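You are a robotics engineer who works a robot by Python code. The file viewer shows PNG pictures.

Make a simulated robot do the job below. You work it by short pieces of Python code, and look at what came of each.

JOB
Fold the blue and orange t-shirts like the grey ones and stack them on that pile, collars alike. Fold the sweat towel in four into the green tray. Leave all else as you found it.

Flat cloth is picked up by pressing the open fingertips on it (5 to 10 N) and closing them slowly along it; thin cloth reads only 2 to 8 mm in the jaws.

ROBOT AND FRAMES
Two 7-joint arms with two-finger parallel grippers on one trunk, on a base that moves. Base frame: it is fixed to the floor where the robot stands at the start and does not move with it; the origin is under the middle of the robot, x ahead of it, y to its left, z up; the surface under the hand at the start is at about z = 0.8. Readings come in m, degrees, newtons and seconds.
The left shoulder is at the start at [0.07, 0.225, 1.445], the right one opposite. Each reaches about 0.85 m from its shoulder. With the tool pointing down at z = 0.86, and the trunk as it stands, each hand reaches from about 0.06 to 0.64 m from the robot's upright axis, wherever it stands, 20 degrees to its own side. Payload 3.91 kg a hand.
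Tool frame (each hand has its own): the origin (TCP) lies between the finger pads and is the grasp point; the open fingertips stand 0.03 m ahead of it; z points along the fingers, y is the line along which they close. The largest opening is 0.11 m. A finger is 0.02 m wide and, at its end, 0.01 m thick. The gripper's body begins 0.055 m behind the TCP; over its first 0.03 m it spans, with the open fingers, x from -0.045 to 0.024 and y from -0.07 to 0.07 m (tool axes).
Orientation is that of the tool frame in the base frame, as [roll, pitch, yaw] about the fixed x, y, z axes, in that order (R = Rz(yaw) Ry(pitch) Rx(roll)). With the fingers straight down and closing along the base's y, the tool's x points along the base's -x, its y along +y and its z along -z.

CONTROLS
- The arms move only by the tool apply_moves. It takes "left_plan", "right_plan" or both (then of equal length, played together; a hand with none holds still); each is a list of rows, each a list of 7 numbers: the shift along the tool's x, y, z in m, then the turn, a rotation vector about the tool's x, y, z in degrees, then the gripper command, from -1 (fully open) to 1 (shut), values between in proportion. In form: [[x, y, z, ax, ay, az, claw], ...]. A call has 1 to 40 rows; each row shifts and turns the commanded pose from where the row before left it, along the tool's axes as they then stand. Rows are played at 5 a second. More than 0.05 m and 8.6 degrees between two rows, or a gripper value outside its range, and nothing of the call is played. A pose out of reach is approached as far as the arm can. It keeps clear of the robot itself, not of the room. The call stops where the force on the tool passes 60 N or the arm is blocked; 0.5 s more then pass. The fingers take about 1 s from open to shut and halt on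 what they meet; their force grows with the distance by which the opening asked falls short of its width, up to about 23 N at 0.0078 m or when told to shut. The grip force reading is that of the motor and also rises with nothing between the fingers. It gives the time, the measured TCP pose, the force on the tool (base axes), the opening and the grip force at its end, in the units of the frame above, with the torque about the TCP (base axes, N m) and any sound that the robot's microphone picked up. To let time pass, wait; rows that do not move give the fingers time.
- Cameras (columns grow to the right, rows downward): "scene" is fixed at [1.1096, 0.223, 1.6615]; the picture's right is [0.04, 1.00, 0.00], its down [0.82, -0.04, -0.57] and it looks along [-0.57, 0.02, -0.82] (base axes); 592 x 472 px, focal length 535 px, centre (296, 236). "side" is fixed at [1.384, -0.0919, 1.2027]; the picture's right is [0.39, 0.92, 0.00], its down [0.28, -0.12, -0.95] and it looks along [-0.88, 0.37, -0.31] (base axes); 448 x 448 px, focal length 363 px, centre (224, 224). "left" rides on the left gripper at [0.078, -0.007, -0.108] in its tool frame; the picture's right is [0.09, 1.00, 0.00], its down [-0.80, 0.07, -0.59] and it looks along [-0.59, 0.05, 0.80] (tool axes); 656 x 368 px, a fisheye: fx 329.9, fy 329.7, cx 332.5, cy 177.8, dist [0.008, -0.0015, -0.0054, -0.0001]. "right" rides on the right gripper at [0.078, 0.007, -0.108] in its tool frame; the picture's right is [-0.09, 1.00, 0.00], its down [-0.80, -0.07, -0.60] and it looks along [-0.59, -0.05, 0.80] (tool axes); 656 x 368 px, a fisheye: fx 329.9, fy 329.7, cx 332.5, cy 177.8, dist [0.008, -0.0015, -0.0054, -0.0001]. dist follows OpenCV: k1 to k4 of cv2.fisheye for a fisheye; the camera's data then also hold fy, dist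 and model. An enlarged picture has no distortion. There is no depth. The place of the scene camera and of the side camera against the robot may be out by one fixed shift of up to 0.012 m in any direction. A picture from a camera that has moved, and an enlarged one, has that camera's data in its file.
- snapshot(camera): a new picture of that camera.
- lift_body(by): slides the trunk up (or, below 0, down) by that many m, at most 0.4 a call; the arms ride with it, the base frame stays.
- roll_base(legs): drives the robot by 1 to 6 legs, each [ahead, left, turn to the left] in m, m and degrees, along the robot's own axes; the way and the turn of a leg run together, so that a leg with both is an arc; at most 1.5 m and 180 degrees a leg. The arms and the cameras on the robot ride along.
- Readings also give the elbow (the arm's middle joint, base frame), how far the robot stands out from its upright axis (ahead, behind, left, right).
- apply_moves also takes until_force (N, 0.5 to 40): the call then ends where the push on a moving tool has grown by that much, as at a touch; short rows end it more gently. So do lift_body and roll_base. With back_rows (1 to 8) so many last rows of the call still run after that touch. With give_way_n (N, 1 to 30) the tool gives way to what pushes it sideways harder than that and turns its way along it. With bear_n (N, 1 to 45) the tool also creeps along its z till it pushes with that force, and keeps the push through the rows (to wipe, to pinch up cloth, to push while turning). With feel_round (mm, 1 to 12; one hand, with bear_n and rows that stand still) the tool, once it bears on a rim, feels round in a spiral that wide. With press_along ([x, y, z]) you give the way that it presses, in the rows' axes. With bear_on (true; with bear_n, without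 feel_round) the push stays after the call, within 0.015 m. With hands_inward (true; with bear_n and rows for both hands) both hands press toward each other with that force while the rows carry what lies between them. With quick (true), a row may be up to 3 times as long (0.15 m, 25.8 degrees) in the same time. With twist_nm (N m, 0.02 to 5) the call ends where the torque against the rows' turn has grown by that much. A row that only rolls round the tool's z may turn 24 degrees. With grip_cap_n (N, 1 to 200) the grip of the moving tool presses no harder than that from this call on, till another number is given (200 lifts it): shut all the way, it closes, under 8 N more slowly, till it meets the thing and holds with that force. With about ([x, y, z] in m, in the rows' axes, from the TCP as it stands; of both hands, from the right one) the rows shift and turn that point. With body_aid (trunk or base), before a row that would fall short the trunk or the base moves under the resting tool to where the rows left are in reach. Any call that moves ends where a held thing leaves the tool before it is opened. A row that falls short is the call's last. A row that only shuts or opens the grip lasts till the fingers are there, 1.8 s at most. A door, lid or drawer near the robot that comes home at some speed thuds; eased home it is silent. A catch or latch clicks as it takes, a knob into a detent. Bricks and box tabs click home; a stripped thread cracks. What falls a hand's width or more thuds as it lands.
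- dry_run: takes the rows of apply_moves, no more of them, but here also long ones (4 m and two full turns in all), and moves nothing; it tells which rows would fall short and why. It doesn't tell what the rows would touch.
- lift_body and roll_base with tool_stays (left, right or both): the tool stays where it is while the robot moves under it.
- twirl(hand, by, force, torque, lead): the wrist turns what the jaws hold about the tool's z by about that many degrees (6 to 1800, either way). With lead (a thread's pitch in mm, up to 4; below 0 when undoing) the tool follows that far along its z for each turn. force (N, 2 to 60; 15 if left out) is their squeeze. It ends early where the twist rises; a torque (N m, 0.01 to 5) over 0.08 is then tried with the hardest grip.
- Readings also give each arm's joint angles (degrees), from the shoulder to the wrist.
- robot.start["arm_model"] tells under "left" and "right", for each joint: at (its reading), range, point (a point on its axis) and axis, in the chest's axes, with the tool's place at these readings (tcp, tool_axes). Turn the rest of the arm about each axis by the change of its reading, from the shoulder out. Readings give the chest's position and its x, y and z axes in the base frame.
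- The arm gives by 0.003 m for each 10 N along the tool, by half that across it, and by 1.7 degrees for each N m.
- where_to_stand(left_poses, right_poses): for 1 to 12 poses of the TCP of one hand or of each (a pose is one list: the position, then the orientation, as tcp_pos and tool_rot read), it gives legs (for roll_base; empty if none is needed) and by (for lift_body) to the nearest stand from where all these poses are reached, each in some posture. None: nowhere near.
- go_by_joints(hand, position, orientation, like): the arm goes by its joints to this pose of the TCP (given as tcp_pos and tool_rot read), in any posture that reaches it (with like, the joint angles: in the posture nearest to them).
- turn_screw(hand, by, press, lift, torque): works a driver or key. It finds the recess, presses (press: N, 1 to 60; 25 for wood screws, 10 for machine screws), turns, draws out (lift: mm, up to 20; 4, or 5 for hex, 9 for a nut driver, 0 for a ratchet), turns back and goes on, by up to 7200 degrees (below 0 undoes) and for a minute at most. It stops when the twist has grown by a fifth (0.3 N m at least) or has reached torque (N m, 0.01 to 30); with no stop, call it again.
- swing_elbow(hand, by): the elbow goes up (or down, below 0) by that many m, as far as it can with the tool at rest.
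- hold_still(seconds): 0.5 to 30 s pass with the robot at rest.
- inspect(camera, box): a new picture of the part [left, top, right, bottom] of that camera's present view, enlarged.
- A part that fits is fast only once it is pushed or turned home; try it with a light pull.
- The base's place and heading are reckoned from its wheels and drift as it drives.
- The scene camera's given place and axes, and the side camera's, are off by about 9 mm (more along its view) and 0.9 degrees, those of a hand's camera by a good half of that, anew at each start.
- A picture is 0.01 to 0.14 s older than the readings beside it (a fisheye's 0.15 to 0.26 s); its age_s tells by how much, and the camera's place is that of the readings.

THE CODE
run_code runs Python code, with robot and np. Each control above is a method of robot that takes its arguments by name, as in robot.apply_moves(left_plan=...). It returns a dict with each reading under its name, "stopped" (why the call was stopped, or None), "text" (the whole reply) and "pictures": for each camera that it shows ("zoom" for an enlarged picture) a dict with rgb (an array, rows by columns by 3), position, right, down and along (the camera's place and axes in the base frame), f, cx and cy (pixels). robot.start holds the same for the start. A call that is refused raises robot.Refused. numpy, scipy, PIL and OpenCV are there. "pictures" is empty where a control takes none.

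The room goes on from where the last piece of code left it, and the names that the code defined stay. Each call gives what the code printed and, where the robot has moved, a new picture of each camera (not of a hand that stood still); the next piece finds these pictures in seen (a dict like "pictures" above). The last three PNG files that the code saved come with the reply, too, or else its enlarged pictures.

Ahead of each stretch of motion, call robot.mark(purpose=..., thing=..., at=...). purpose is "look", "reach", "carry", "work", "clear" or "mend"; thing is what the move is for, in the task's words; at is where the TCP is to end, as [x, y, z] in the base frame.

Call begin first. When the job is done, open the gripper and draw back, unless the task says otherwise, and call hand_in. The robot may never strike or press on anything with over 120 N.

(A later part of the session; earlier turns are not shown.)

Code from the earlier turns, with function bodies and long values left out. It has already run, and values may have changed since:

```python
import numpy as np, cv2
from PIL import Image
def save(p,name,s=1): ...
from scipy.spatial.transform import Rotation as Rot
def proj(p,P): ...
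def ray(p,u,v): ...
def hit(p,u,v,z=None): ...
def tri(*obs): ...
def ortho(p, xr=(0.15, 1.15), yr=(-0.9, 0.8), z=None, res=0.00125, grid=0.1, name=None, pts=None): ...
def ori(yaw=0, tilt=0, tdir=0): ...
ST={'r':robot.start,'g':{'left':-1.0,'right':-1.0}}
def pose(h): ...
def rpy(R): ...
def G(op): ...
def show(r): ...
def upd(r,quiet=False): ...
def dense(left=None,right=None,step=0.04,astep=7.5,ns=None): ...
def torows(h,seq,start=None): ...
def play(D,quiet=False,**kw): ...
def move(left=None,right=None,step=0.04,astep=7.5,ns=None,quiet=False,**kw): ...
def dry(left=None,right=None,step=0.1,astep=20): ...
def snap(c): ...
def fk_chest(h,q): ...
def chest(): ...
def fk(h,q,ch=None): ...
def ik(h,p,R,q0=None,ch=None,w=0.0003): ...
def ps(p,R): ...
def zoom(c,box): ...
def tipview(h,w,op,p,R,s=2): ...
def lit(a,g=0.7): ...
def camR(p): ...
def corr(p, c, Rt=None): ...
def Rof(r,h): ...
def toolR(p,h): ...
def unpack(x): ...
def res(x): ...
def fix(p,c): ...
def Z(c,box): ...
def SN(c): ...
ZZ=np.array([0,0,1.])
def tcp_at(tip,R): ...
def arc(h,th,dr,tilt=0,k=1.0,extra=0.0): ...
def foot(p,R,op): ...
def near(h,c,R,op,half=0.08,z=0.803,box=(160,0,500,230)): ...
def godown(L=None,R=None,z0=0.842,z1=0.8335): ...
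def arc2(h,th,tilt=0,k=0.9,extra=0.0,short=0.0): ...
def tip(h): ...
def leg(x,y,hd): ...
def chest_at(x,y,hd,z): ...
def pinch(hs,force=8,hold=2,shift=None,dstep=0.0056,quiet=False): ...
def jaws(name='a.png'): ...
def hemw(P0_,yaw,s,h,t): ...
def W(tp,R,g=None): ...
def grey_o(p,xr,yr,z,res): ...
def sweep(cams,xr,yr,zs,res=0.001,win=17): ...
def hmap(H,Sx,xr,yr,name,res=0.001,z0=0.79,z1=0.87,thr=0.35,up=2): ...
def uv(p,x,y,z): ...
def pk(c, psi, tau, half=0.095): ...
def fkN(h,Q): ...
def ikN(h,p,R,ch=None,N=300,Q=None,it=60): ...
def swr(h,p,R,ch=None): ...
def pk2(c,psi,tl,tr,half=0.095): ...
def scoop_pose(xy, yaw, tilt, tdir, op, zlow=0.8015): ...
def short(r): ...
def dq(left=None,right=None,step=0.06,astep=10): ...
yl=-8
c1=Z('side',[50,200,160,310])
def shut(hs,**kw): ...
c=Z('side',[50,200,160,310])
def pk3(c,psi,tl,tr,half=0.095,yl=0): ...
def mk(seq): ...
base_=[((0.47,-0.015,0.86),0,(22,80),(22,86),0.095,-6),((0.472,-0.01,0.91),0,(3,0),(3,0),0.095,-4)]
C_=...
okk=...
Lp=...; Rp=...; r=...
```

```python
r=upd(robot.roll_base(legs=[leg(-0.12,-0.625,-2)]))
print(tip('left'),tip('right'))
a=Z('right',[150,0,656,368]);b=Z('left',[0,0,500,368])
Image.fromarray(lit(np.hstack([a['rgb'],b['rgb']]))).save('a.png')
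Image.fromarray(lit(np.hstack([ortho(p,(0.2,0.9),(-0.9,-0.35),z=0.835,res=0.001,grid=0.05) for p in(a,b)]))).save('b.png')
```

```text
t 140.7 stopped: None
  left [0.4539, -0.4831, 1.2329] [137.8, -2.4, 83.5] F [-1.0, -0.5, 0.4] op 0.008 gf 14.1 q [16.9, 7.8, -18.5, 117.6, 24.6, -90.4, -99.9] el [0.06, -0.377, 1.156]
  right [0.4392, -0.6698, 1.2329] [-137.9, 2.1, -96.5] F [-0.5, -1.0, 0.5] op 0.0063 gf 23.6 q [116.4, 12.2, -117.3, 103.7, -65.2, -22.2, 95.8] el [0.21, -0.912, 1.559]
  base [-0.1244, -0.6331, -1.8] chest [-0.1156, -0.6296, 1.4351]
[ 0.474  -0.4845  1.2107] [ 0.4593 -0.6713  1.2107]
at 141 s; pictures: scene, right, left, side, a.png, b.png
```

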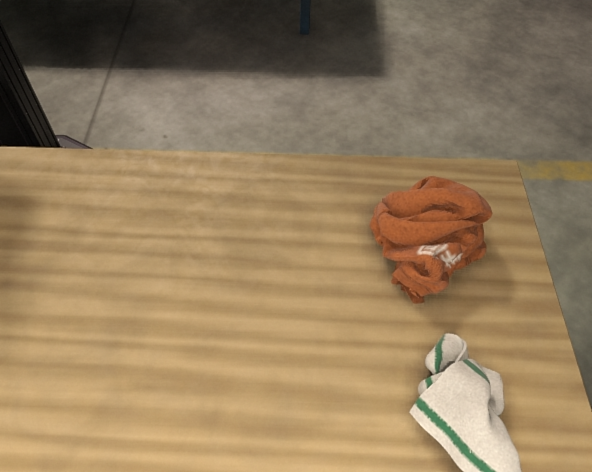

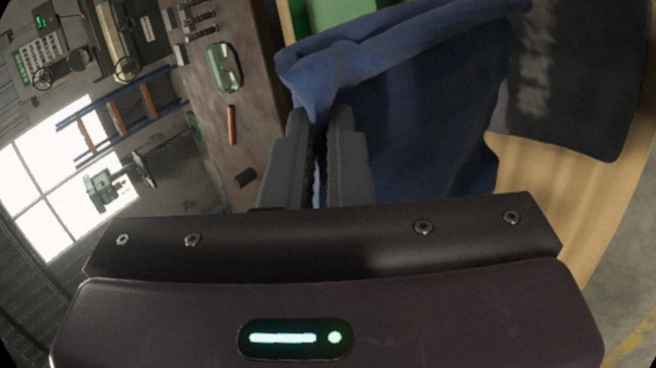

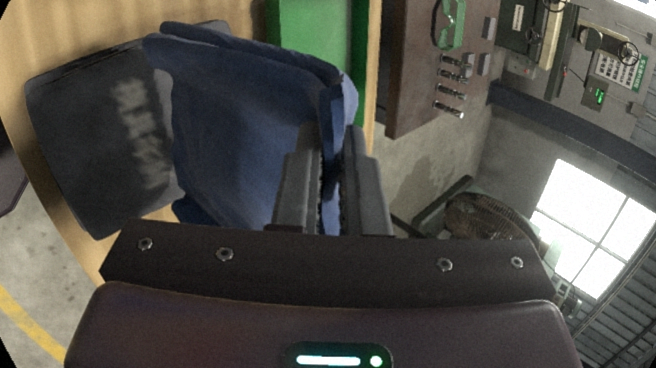

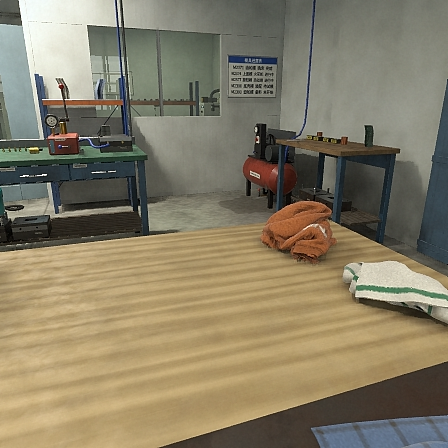

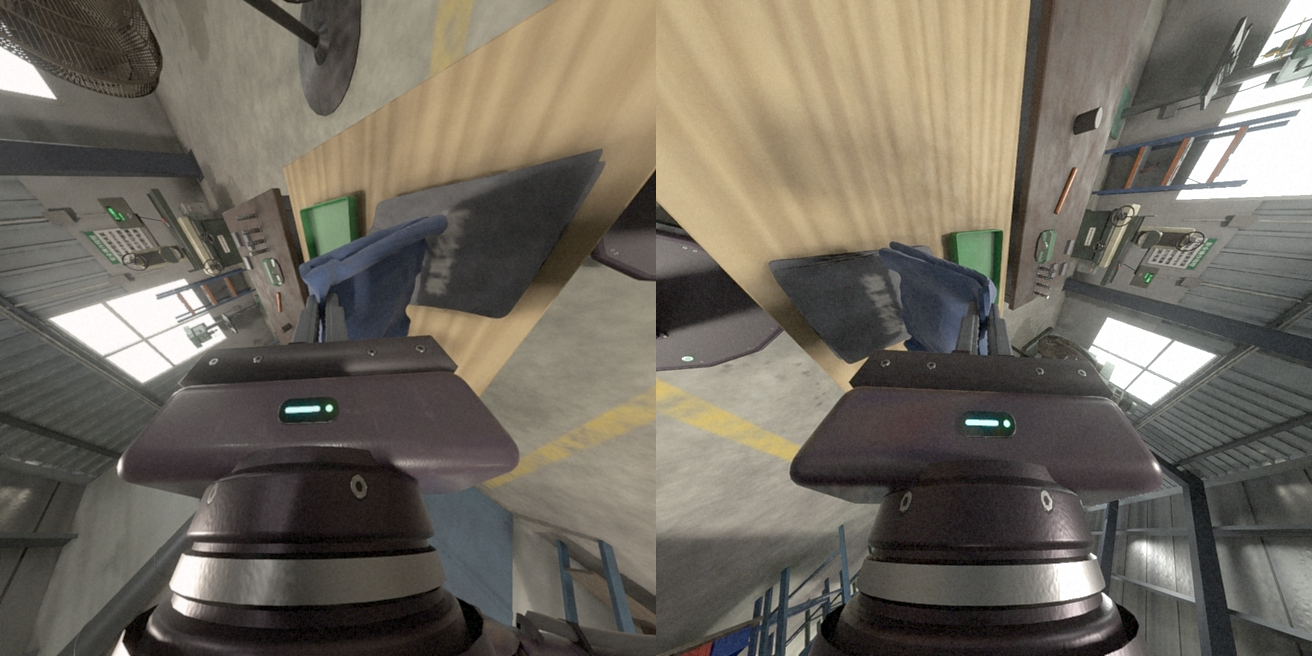

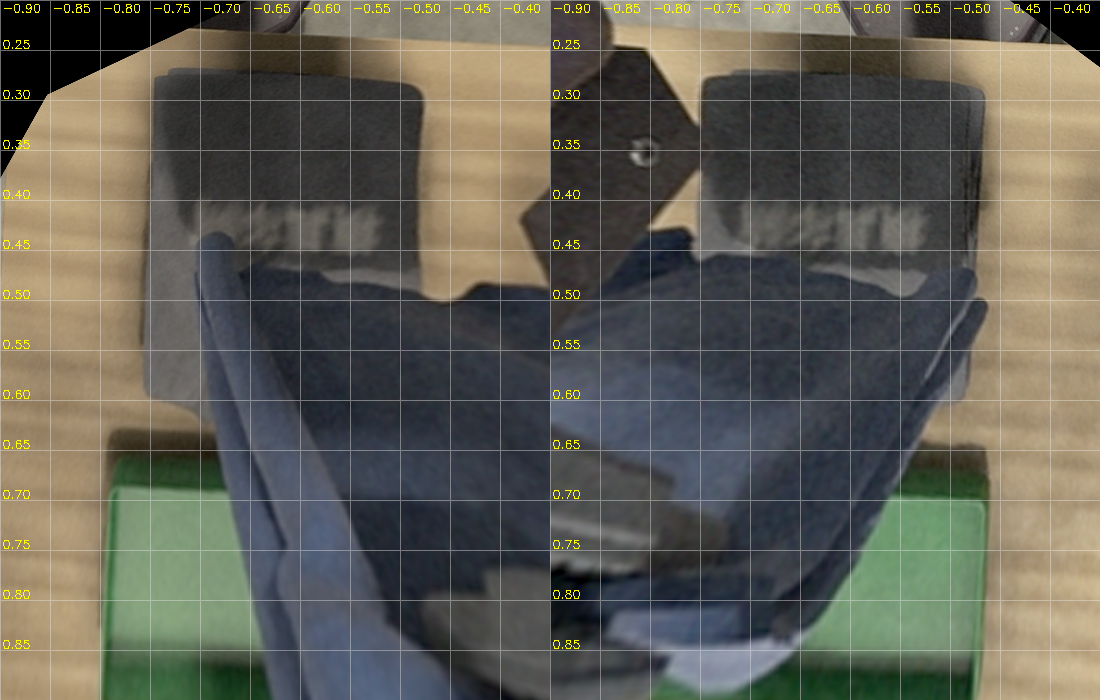

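```python
def lay(x,z,t,half=0.094,y0=-0.610,ang=-2.0):
    a=np.radians(ang); c=np.array([x,y0+np.tan(a)*(x-0.3),z]); u=np.array([-np.sin(a),np.cos(a),0])
    Rl=ori(-90+ang-3,t,ang); Rr=ori(90+ang,t,ang)
    return (tcp_at(c+u*half,Rl),Rl),(tcp_at(c-u*half,Rr),Rr)
seq=[(0.56,1.215,42),(0.635,1.20,42),(0.635,1.165,42),(0.60,1.14,42),(0.55,1.10,42),(0.45,1.0,44),(0.37,0.915,48),(0.325,0.868,52),(0.302,0.850,54)]
A=[lay(*s_) for s_ in seq]; Lp=[a[0] for a in A]; Rp=[a[1] for a in A]
print(dq(Lp,Rp,0.025,6))
```

```text
(32 rows) every row is in reach
at 142 s; pictures: scene, side
```

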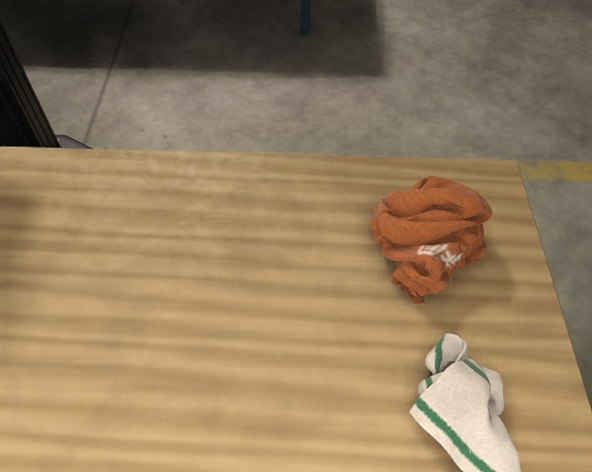

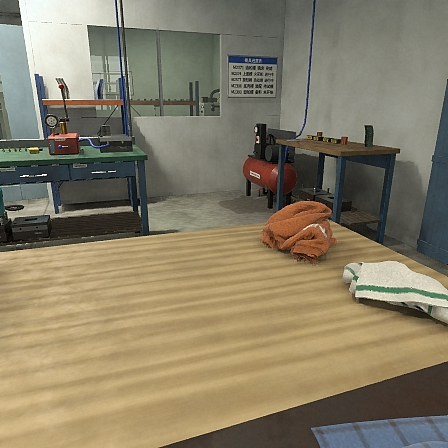

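```python
r=move(left=Lp[:2],right=Rp[:2],step=0.025,quiet=True)
if not r['stopped']: r=move(left=Lp[2:5],right=Rp[2:5],step=0.015)
def both(name='a.png',br=(260,0,600,260),bl=(60,0,400,260)):
    a=Z('right',br);b=Z('left',bl); Image.fromarray(lit(np.hstack([a['rgb'],b['rgb']]))).save(name); return a,b
a,b=both(br=(380,0,580,150),bl=(70,0,290,170))
```

```text
t 148.6 stopped: None
  left [0.5307, -0.5251, 1.1234] [138.2, -1.9, 86.2] F [-0.2, 0.7, 1.5] op 0.008 gf 14.2 q [19.7, -1.0, -18.9, 91.5, 22.7, -68.9, -97.1] el [0.073, -0.424, 1.16]
  right [0.524, -0.7117, 1.1236] [-137.9, 0.1, -91.8] F [1.6, 1.0, 0.5] op 0.0063 gf 23.1 q [100.1, 14.9, -124.5, 84.6, -44.2, -27.2, 68.3] el [0.231, -0.928, 1.477]
  base [-0.1244, -0.6333, -1.8] chest [-0.1152, -0.6322, 1.4358]
   left joints allow a turn about the tool's z of: [240.0, -20.0] | right joints allow a turn about the tool's z of: [270.0, -260.0]
at 149 s; pictures: scene, right, left, side, a.png
```

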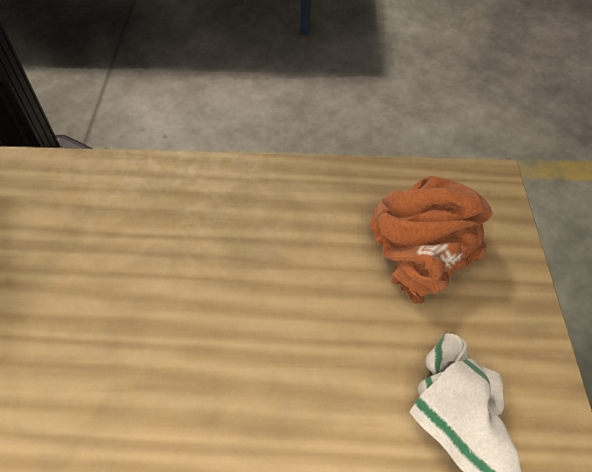

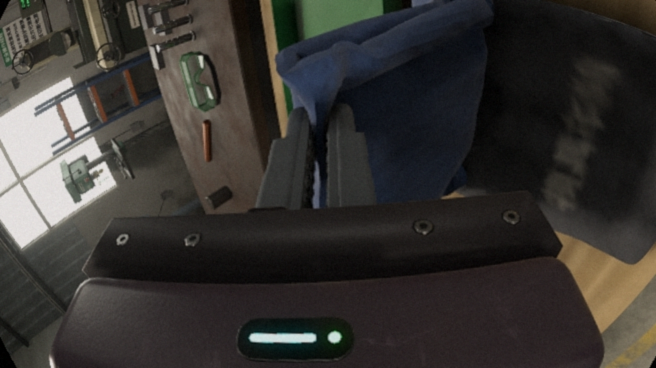

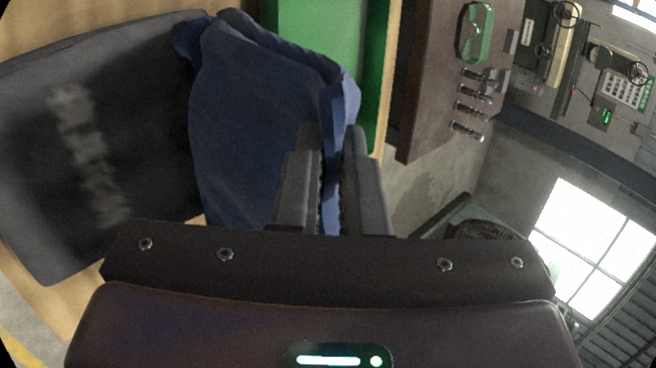

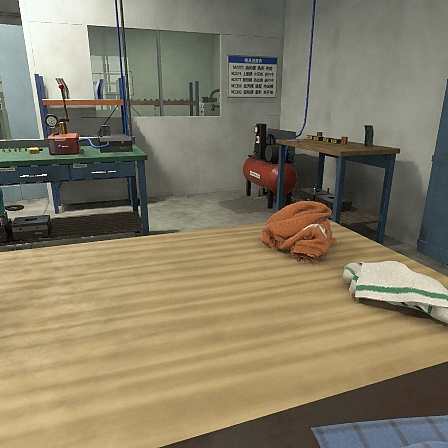

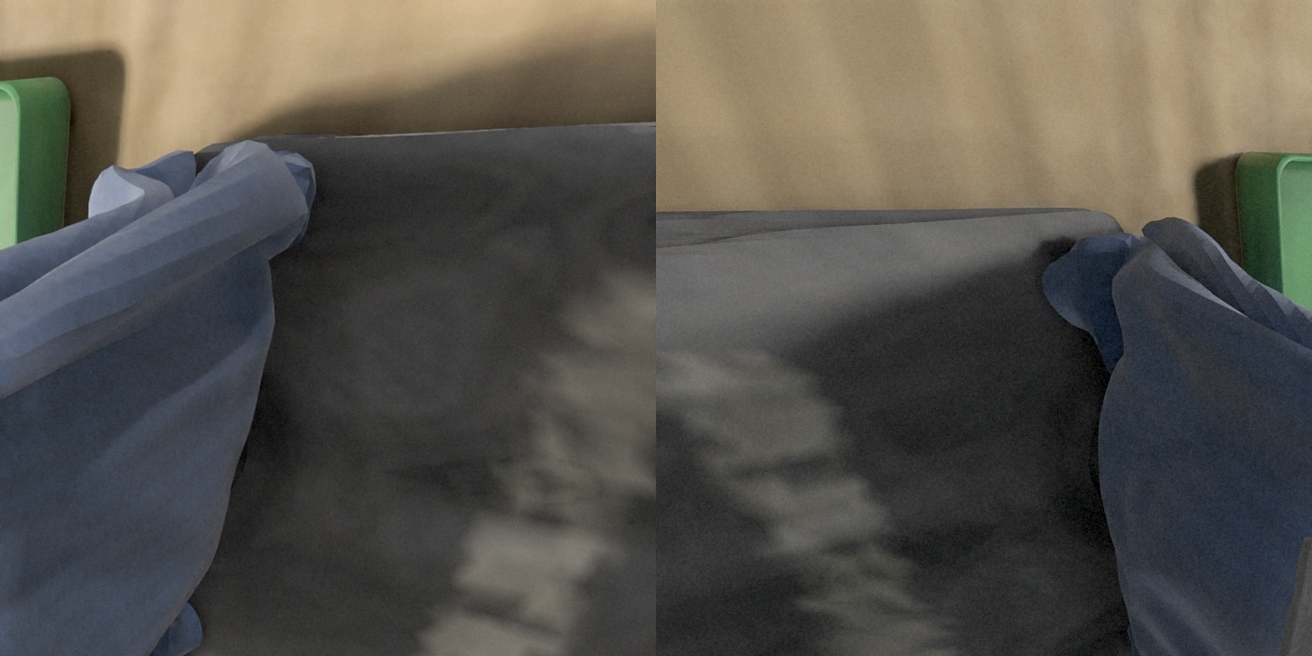

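```python
a=Z('right',[390,0,500,40]);b=Z('left',[160,0,270,90])
Image.fromarray(lit(np.hstack([a['rgb'],b['rgb']]),0.55)).save('a.png')
for nm,p,pts in(('R',Z('right',(380,0,580,150)),[(195,153),(100,170),(250,142),(315,170)]),('L',Z('left',(70,0,290,170)),[(1045-656,275),(1140-656,238),(1175-656,220)])):
    for u,v in pts: print(nm,(u,v),hit(p,u,v,0.835),hit(p,u,v,0.87))
```

```text
R (195, 153) [ 0.5945 -0.7546  0.835 ] [ 0.5795 -0.7571  0.87  ]
R (100, 170) [ 0.64   -0.7507  0.835 ] [ 0.6206 -0.7536  0.87  ]
R (250, 142) [ 0.5716 -0.757   0.835 ] [ 0.5588 -0.7593  0.87  ]
R (315, 170) [ 0.5444 -0.7457  0.835 ] [ 0.5342 -0.7491  0.87  ]
L (389, 275) [ 0.5582 -0.5081  0.835 ] [ 0.5487 -0.5019  0.87  ]
L (484, 238) [ 0.6101 -0.4963  0.835 ] [ 0.5957 -0.4913  0.87  ]
L (519, 220) [ 0.6315 -0.4895  0.835 ] [ 0.6151 -0.4851  0.87  ]
at 149 s; pictures: a.png
```

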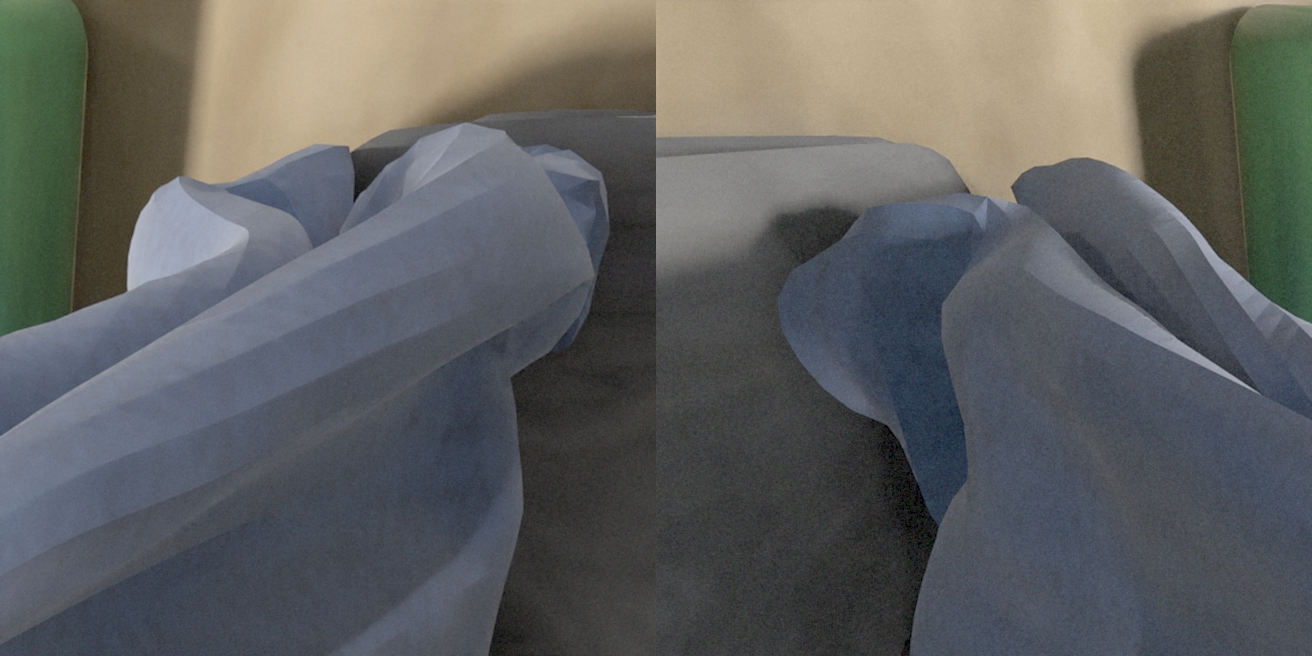

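```python
robot.mark(purpose='mend',thing='lift blue t-shirt to lay it again',at=[0.64,-0.527,1.22])
A=[lay(*s_) for s_ in[(0.60,1.16,42),(0.66,1.205,42)]]
r=move(left=[a[0] for a in A],right=[a[1] for a in A],step=0.02)
upd(robot.hold_still(seconds=1.0),True)
a,b=both(br=(400,0,600,200),bl=(100,0,300,200))
```

```text
t 151.8 stopped: None
  left [0.6445, -0.5285, 1.2268] [138.0, -2.0, 85.6] F [-0.3, 0.5, 1.0] op 0.008 gf 13.9 q [46.3, -6.0, -11.9, 67.6, 15.4, -71.9, -95.7] el [0.182, -0.451, 1.244]
  right [0.6382, -0.7161, 1.2264] [-138.1, 0.2, -91.8] F [-0.4, 0.2, 0.1] op 0.0063 gf 23.1 q [103.6, 6.2, -120.5, 55.7, -47.3, -6.7, 55.1] el [0.235, -0.883, 1.496]
  base [-0.1244, -0.6333, -1.8] chest [-0.1132, -0.6321, 1.4352]
   left joints allow a turn about the tool's z of: [240.0, -50.0] | right joints allow a turn about the tool's z of: [280.0, -240.0]
at 153 s; pictures: scene, right, left, side, a.png
```

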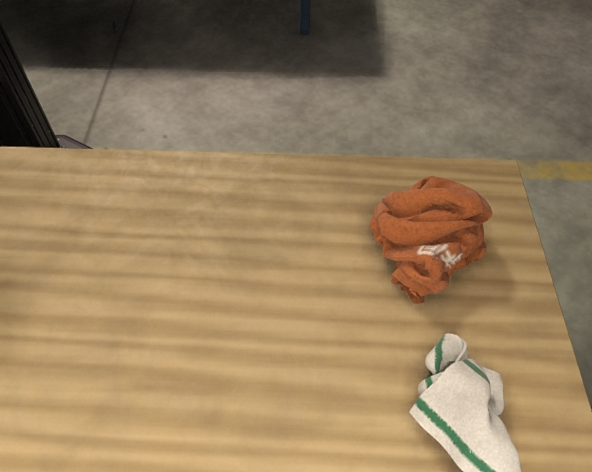

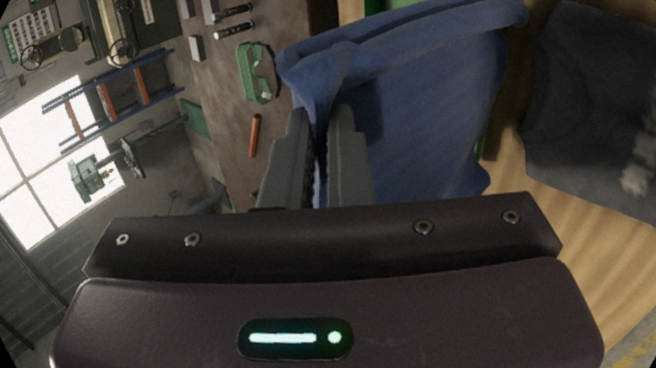

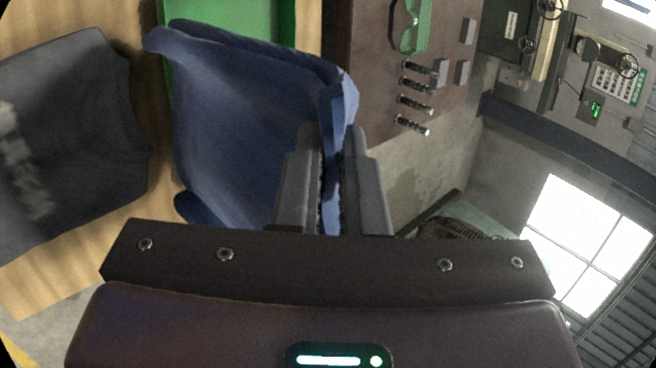

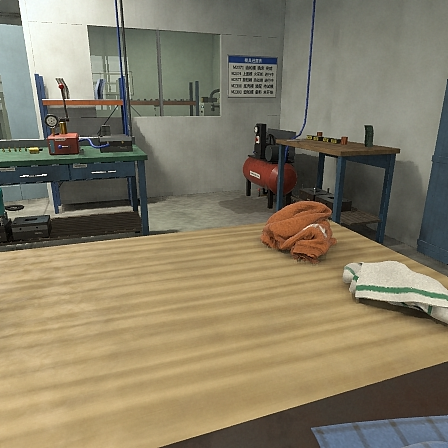

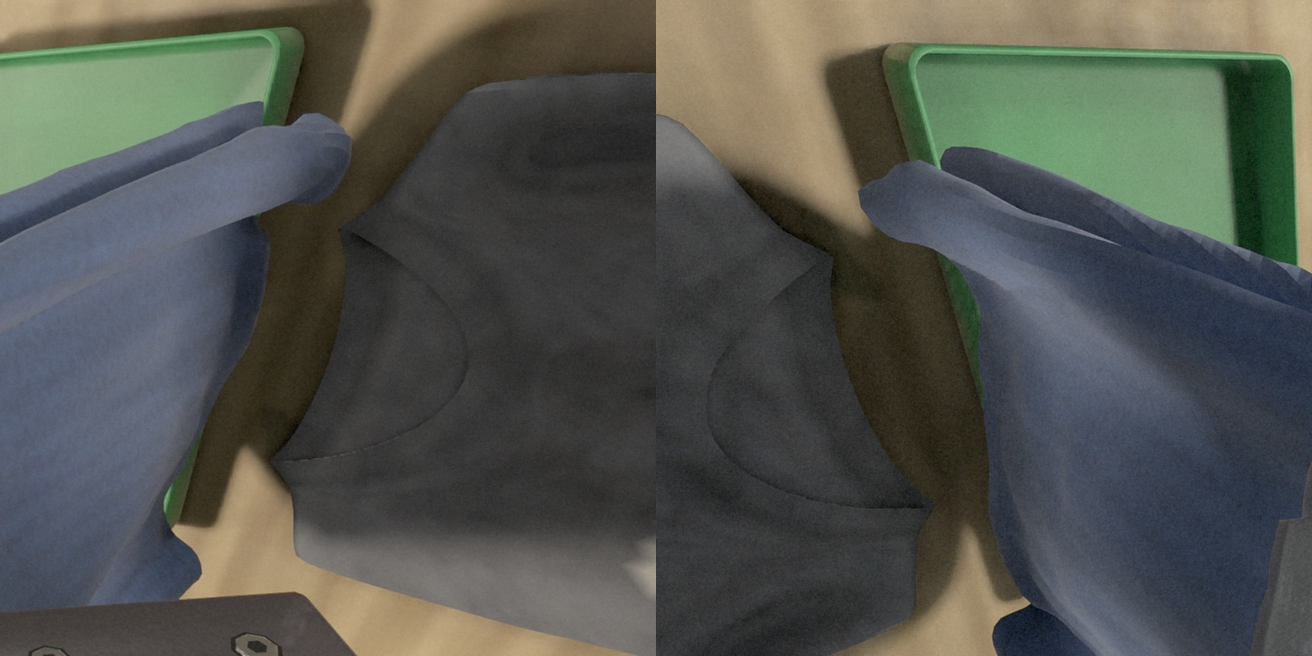

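```python
print(tip('left'),tip('right'))
print('hemR',tri((a,350,150),(b,995-656,635)))
print('hemL',tri((a,200,575),(b,860-656,195)))
print('grey tips',tri((a,341,231),(b,932-656,508)),tri((a,273,461),(b,832-656,258)))
for z in(0.87,0.89,0.91): print(z,hit(a,262,102,z),hit(b,947-656,148,z),hit(a,262,300,z),hit(b,985-656,400,z))
```

```text
[ 0.6643 -0.5292  1.2048] [ 0.6583 -0.7164  1.2041]
hemR (array([ 0.6236, -0.7414,  0.9072]), [0.0008219048613463419, 0.0008219048613464739])
hemL (array([ 0.6391, -0.5068,  0.9219]), [0.0002968774223463486, 0.00029687742234667117])
grey tips (array([ 0.6303, -0.6933,  0.8272]), [0.00037492224623756053, 0.00037492224623794385]) (array([ 0.6329, -0.5479,  0.8256]), [0.00019431764480674804, 0.0001943176448068102])
0.87 [ 0.6731 -0.7598  0.87  ] [ 0.6901 -0.5002  0.87  ] [ 0.6524 -0.6655  0.87  ] [ 0.6698 -0.6202  0.87  ]
0.89 [ 0.6675 -0.761   0.89  ] [ 0.6847 -0.4977  0.89  ] [ 0.6478 -0.6711  0.89  ] [ 0.6653 -0.6122  0.89  ]
0.91 [ 0.6619 -0.7622  0.91  ] [ 0.6793 -0.4952  0.91  ] [ 0.6432 -0.6767  0.91  ] [ 0.6608 -0.6042  0.91  ]
at 153 s; pictures: none, as the robot has not moved
```

```python
robot.mark(purpose='carry',thing='folded blue t-shirt onto the grey pile',at=[0.28,-0.516,0.868])
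A=[lay(*s_) for s_ in[(0.657,1.16,42),(0.655,1.118,42),(0.61,1.115,42),(0.56,1.108,42),(0.515,1.075,42)]]
r=move(left=[a[0] for a in A],right=[a[1] for a in A],step=0.014)
a,b=both(br=(330,0,530,200),bl=(130,0,330,200))
```

```text
t 157.6 stopped: None
  left [0.4972, -0.5221, 1.0974] [138.0, -2.0, 85.6] F [0.0, -0.9, 2.0] op 0.008 gf 14.5 q [12.3, 0.3, -19.7, 96.8, 23.3, -66.4, -97.6] el [0.037, -0.417, 1.147]
  right [0.4906, -0.7115, 1.0977] [-138.2, -0.2, -92.0] F [1.2, 1.4, 1.7] op 0.0063 gf 23.5 q [96.2, 17.2, -122.7, 89.5, -45.5, -33.8, 69.0] el [0.231, -0.94, 1.457]
  base [-0.1245, -0.6333, -1.8] chest [-0.1155, -0.6323, 1.4357]
   left joints allow a turn about the tool's z of: [240.0, -20.0] | right joints allow a turn about the tool's z of: [270.0, -260.0]
at 158 s; pictures: scene, right, left, side, a.png
```

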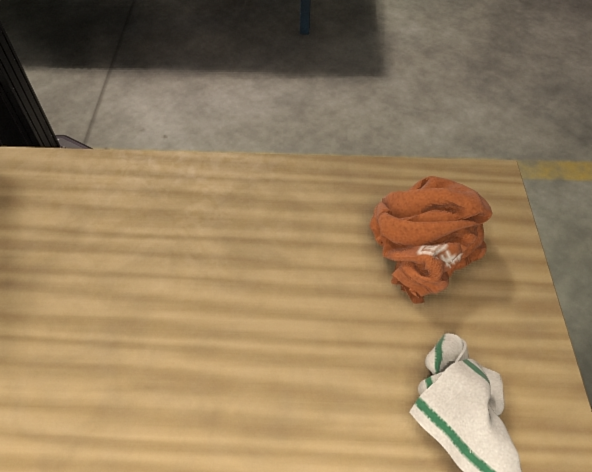

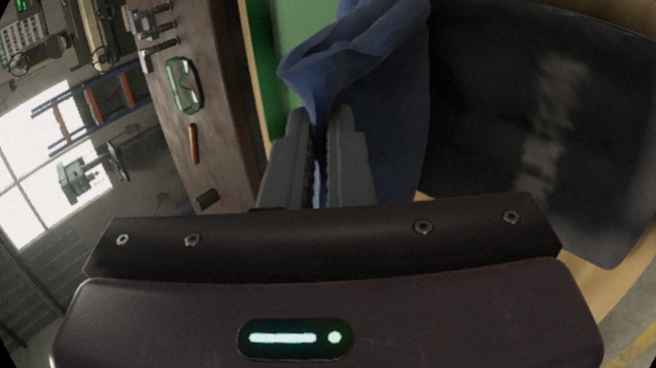

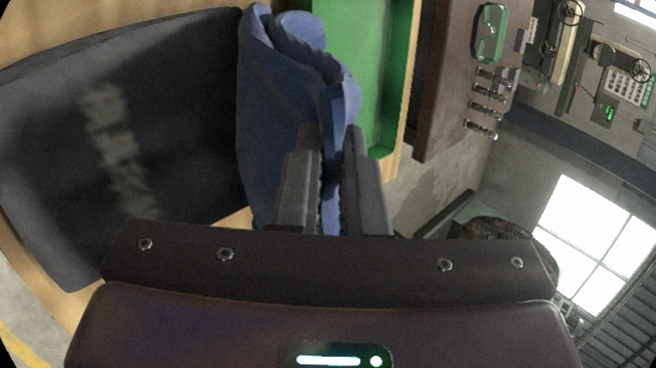

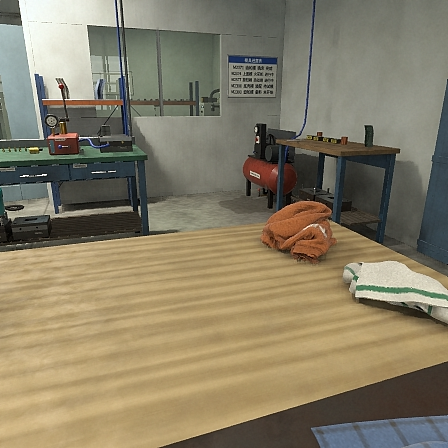

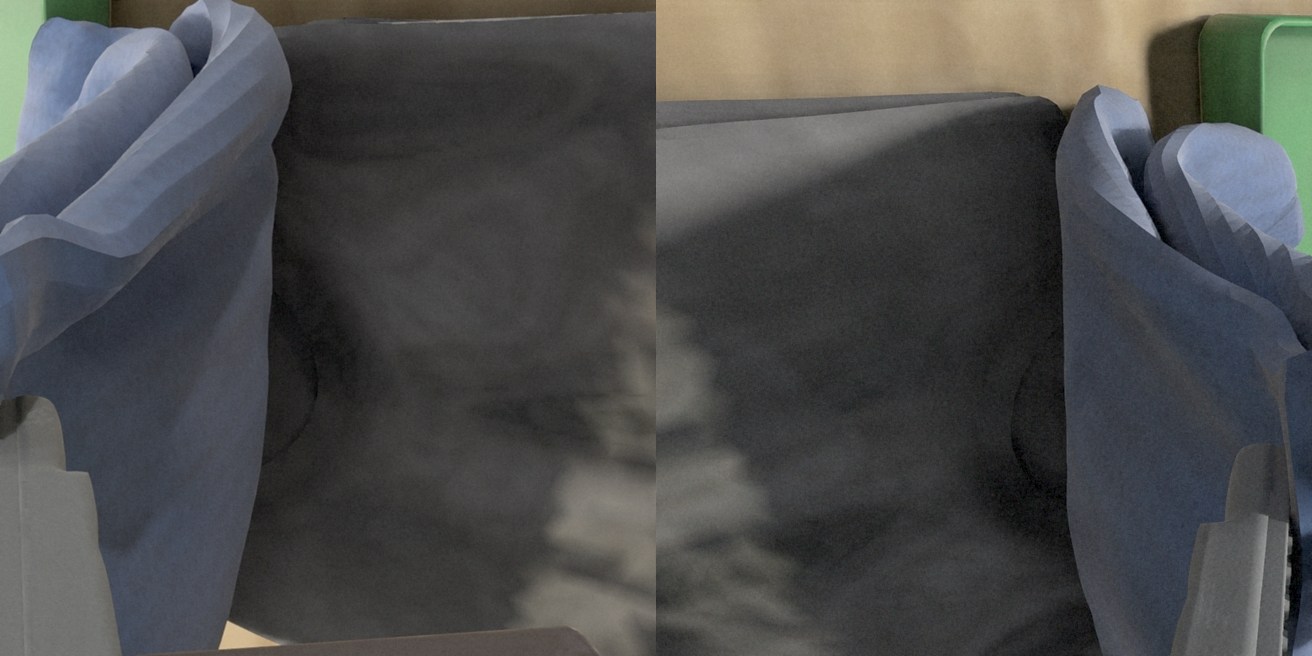

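```python
A=[lay(*s_) for s_ in[(0.43,1.02,44),(0.36,0.945,48),(0.32,0.885,52),(0.304,0.856,54)]]
r=move(left=[a[0] for a in A],right=[a[1] for a in A],step=0.016)
a,b=both(br=(140,0,440,240),bl=(220,0,520,240))
Image.fromarray(lit(np.hstack([ortho(p,(0.2,0.75),(-0.85,-0.40),z=0.855,res=0.0008,grid=0.05) for p in(Z('right',(0,0,656,368)),Z('left',(0,0,656,368)))]))).save('b.png')
```

```text
t 163.3 stopped: None
  left [0.2825, -0.5165, 0.8745] [126.5, -2.3, 86.4] F [-0.3, 0.9, 4.8] op 0.008 gf 14.3 q [-24.5, 8.2, -27.7, 90.6, 25.8, -12.1, -84.8] el [-0.152, -0.372, 1.156]
  right [0.2763, -0.7021, 0.8737] [-125.8, 0.1, -92.3] F [0.7, 0.6, 2.2] op 0.0063 gf 22.8 q [60.8, 7.9, -147.0, 86.1, 11.3, -76.4, 45.9] el [0.193, -0.896, 1.275]
  base [-0.1244, -0.6333, -1.8] chest [-0.1184, -0.6319, 1.4349]
   left joints allow a turn about the tool's z of: [170.0, -60.0] | right joints allow a turn about the tool's z of: [260.0, -220.0]
at 163 s; pictures: scene, right, left, side, a.png, b.png
```

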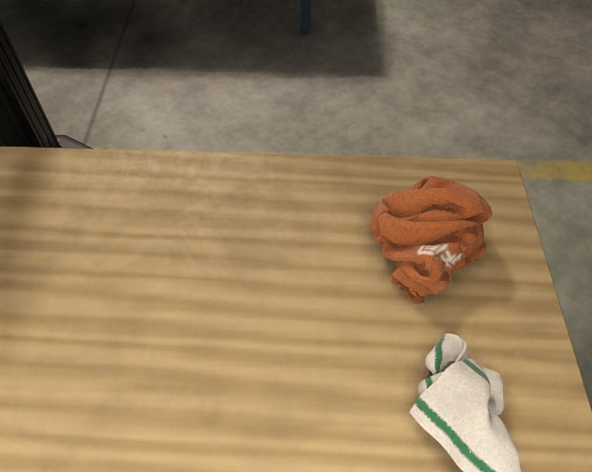

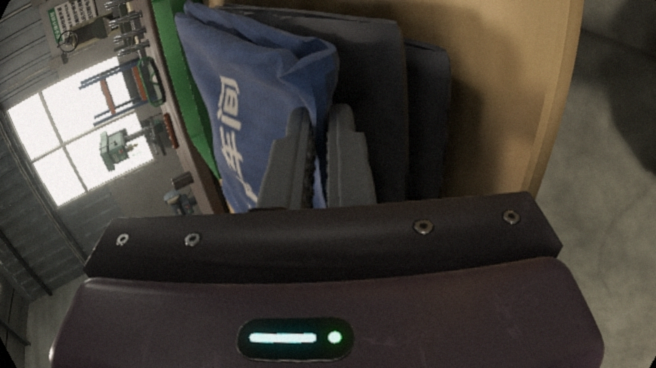

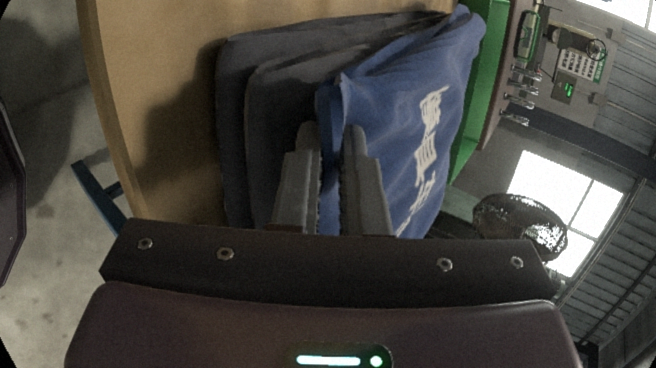

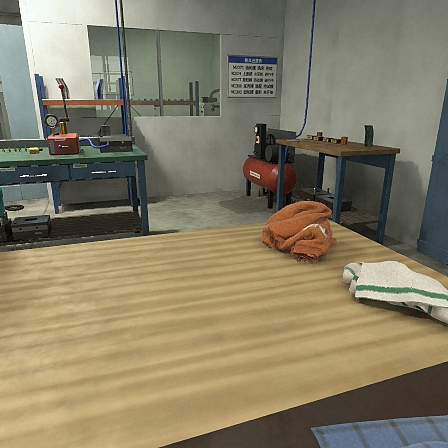

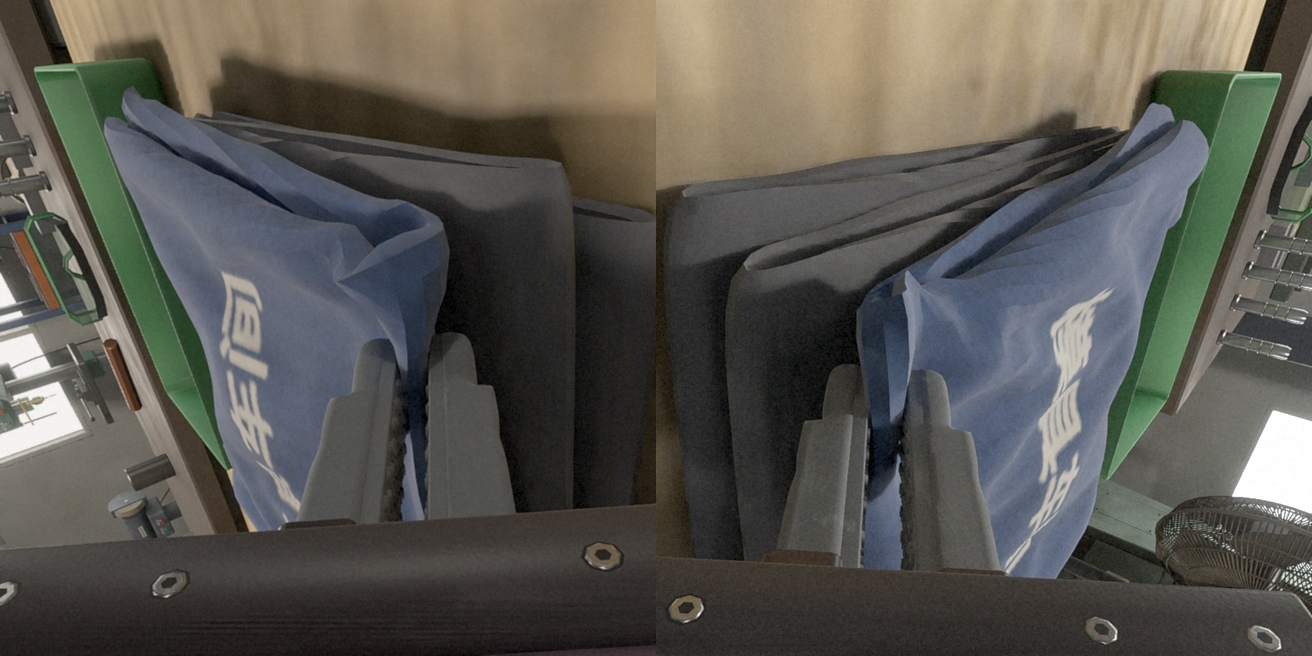

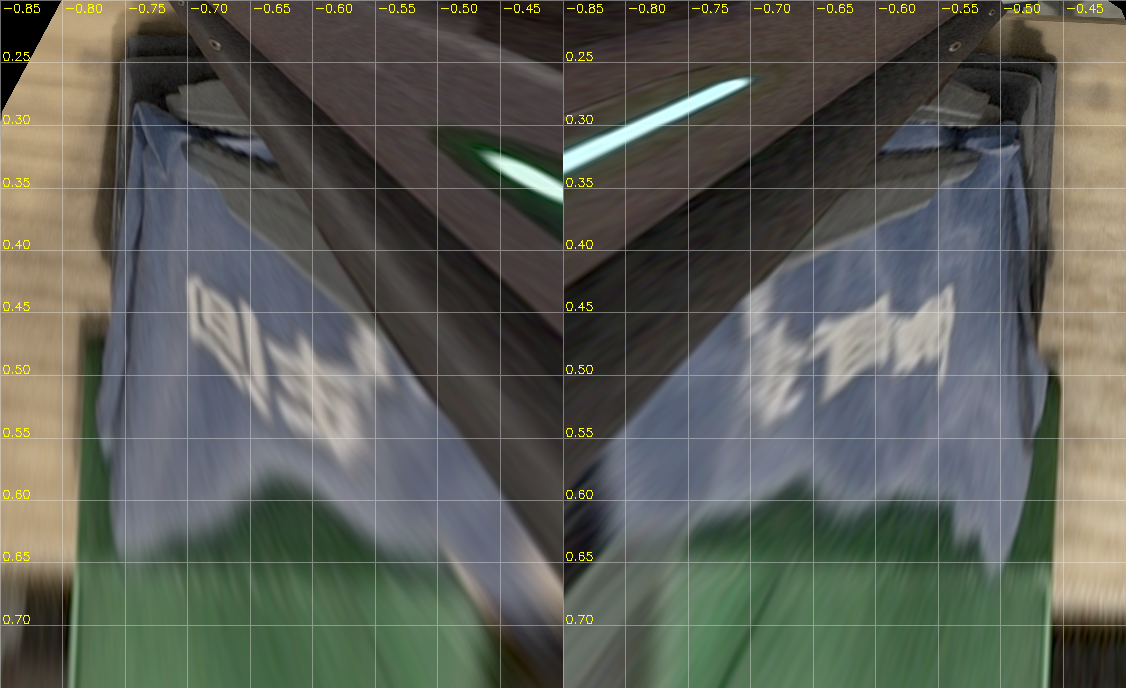

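```python
L_,R_=lay(0.293,0.850,54)
r=move(left=[L_],right=[R_],step=0.006,quiet=True)
robot.mark(purpose='clear',thing='blue t-shirt on the pile',at=[0.25,-0.515,1.05])
def unscoop(w,op=0.034,op0=0.008):
    p,R=w[:2]; yv=R[:,1] if R[2,1]>0 else -R[:,1]; fw=R[:,2]*[1,1,0]; fw=fw/np.linalg.norm(fw)
    q=p+yv*(op-op0)/2*0.8
    return [(p+yv*0.002,R,G(op)),(q,R),(q+ZZ*0.0005,R),(q-fw*0.055+ZZ*0.004,R),(q-fw*0.07+ZZ*0.06,R)]
def setg(seq):
    return seq
Lp=unscoop(L_); Rp=unscoop(R_)
A=lay(0.30,1.06,12,half=0.13); Lp.append((A[0][0],A[0][1])); Rp.append((A[1][0],A[1][1]))
s_=dq(Lp,Rp,0.03,7); print(s_)
r=move(left=Lp[:5],right=Rp[:5],step=[0.02,0.02,0.02,0.012,0.03],ns=[1,3,2,0,0])
if 'every row' in s_ and not r['stopped']: r=move(left=Lp[5:],right=Rp[5:],step=0.035)
Image.fromarray(lit(np.hstack([ortho(p,(0.2,0.75),(-0.85,-0.40),z=0.855,res=0.0008,grid=0.05) for p in(Z('right',(0,0,656,368)),Z('left',(0,0,656,368)))]))).save('b.png')
```

```text
(14 rows) every row is in reach
t 170.7 stopped: None
  left [0.2068, -0.513, 0.935] [126.2, -2.8, 86.1] F [-0.4, 0.2, 1.2] op 0.0344 gf 0.0 q [-40.1, 13.1, -30.4, 109.3, 31.9, -12.6, -90.7] el [-0.22, -0.346, 1.198]
  right [0.2024, -0.7009, 0.935] [-126.4, 0.3, -92.0] F [-1.5, 0.7, -0.1] op 0.0338 gf 0.0 q [-18.2, 20.0, -61.7, 100.9, 58.8, -23.0, -78.3] el [-0.142, -0.943, 1.158]
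  base [-0.1244, -0.6333, -1.8] chest [-0.1209, -0.6318, 1.4346]
   left joints allow a turn about the tool's z of: [100.0, -100.0] | right joints allow a turn about the tool's z of: [180.0, -110.0]
t 173.2 stopped: None
  left [0.3007, -0.4796, 1.0886] [167.9, -0.6, 84.9] F [-0.3, 0.7, 1.6] op 0.0344 gf 0.1 q [3.4, 22.3, -33.0, 121.9, 49.7, -107.7, -104.6] el [-0.009, -0.306, 1.155]
  right [0.2902, -0.7386, 1.0887] [-167.9, -0.1, -91.9] F [-0.3, -0.4, 0.7] op 0.0338 gf 0.0 q [20.2, 24.8, -56.9, 116.7, 64.5, -112.2, -94.4] el [0.045, -0.972, 1.177]
  base [-0.1245, -0.6333, -1.8] chest [-0.1173, -0.6318, 1.4349]
   left joints allow a turn about the tool's z of: [100.0, -50.0] | right joints allow a turn about the tool's z of: [30.0, -130.0]
at 173 s; pictures: scene, right, left, side, b.png
```

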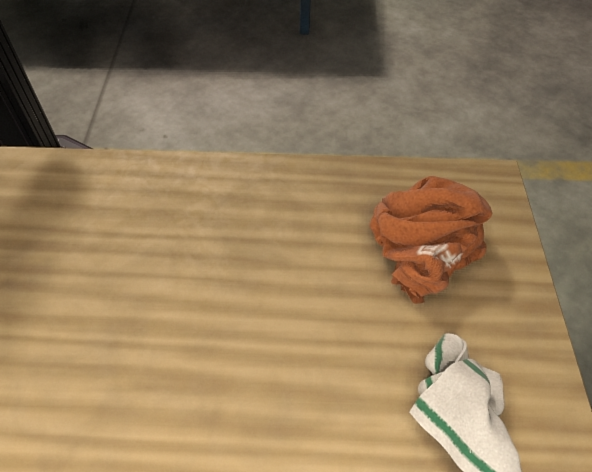

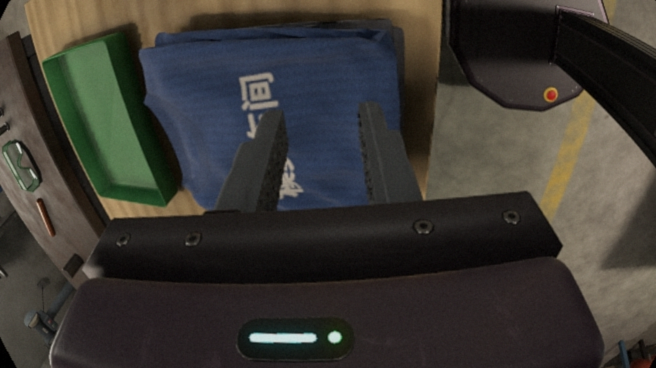

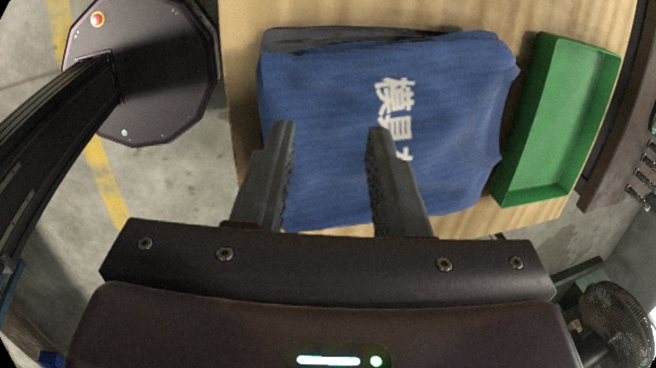

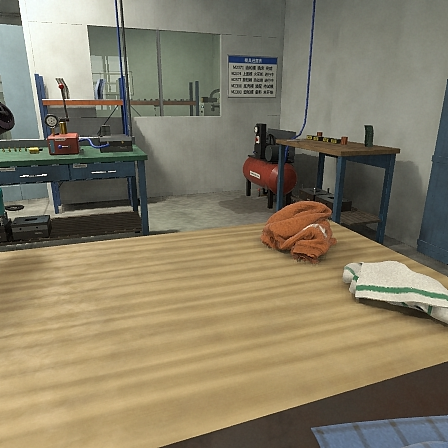

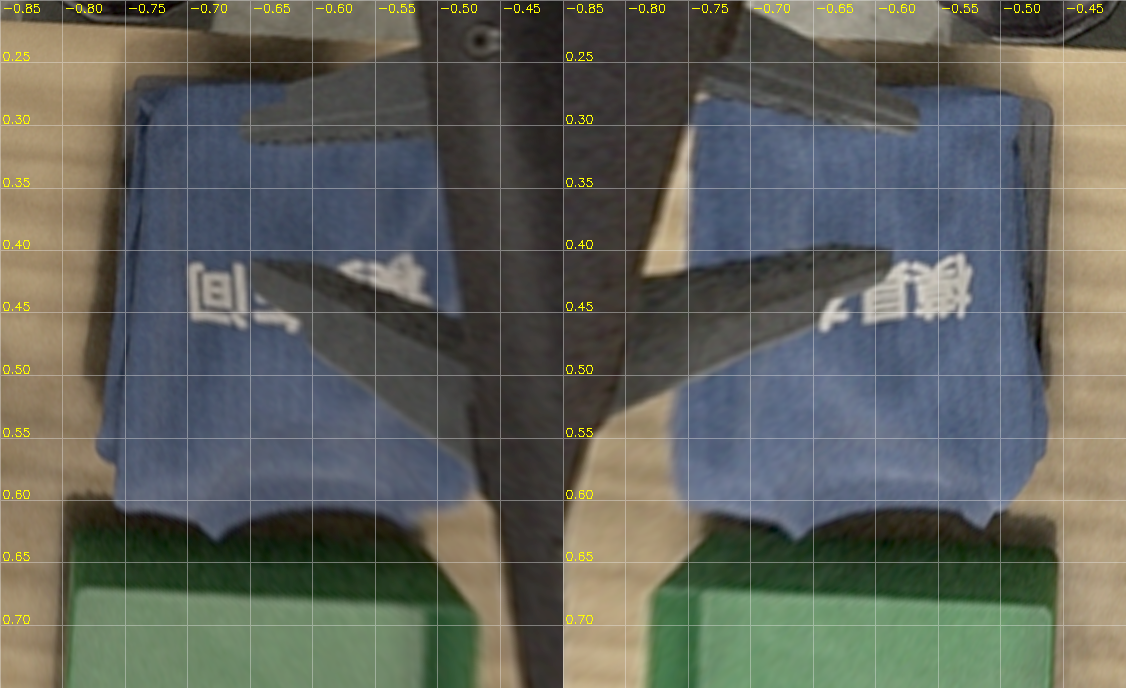

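```python
a,b=both(br=(120,0,420,220),bl=(240,10,540,240))
c=Z('scene',[355,165,505,315]); e=Z('side',[250,180,350,280])
Image.fromarray(np.hstack([cv2.resize(lit(c['rgb'],0.8),(700,700),interpolation=cv2.INTER_CUBIC),cv2.resize(lit(e['rgb'],0.8),(700,700),interpolation=cv2.INTER_CUBIC)])).save('b.png')
```

```text
at 173 s; pictures: a.png, b.png
```

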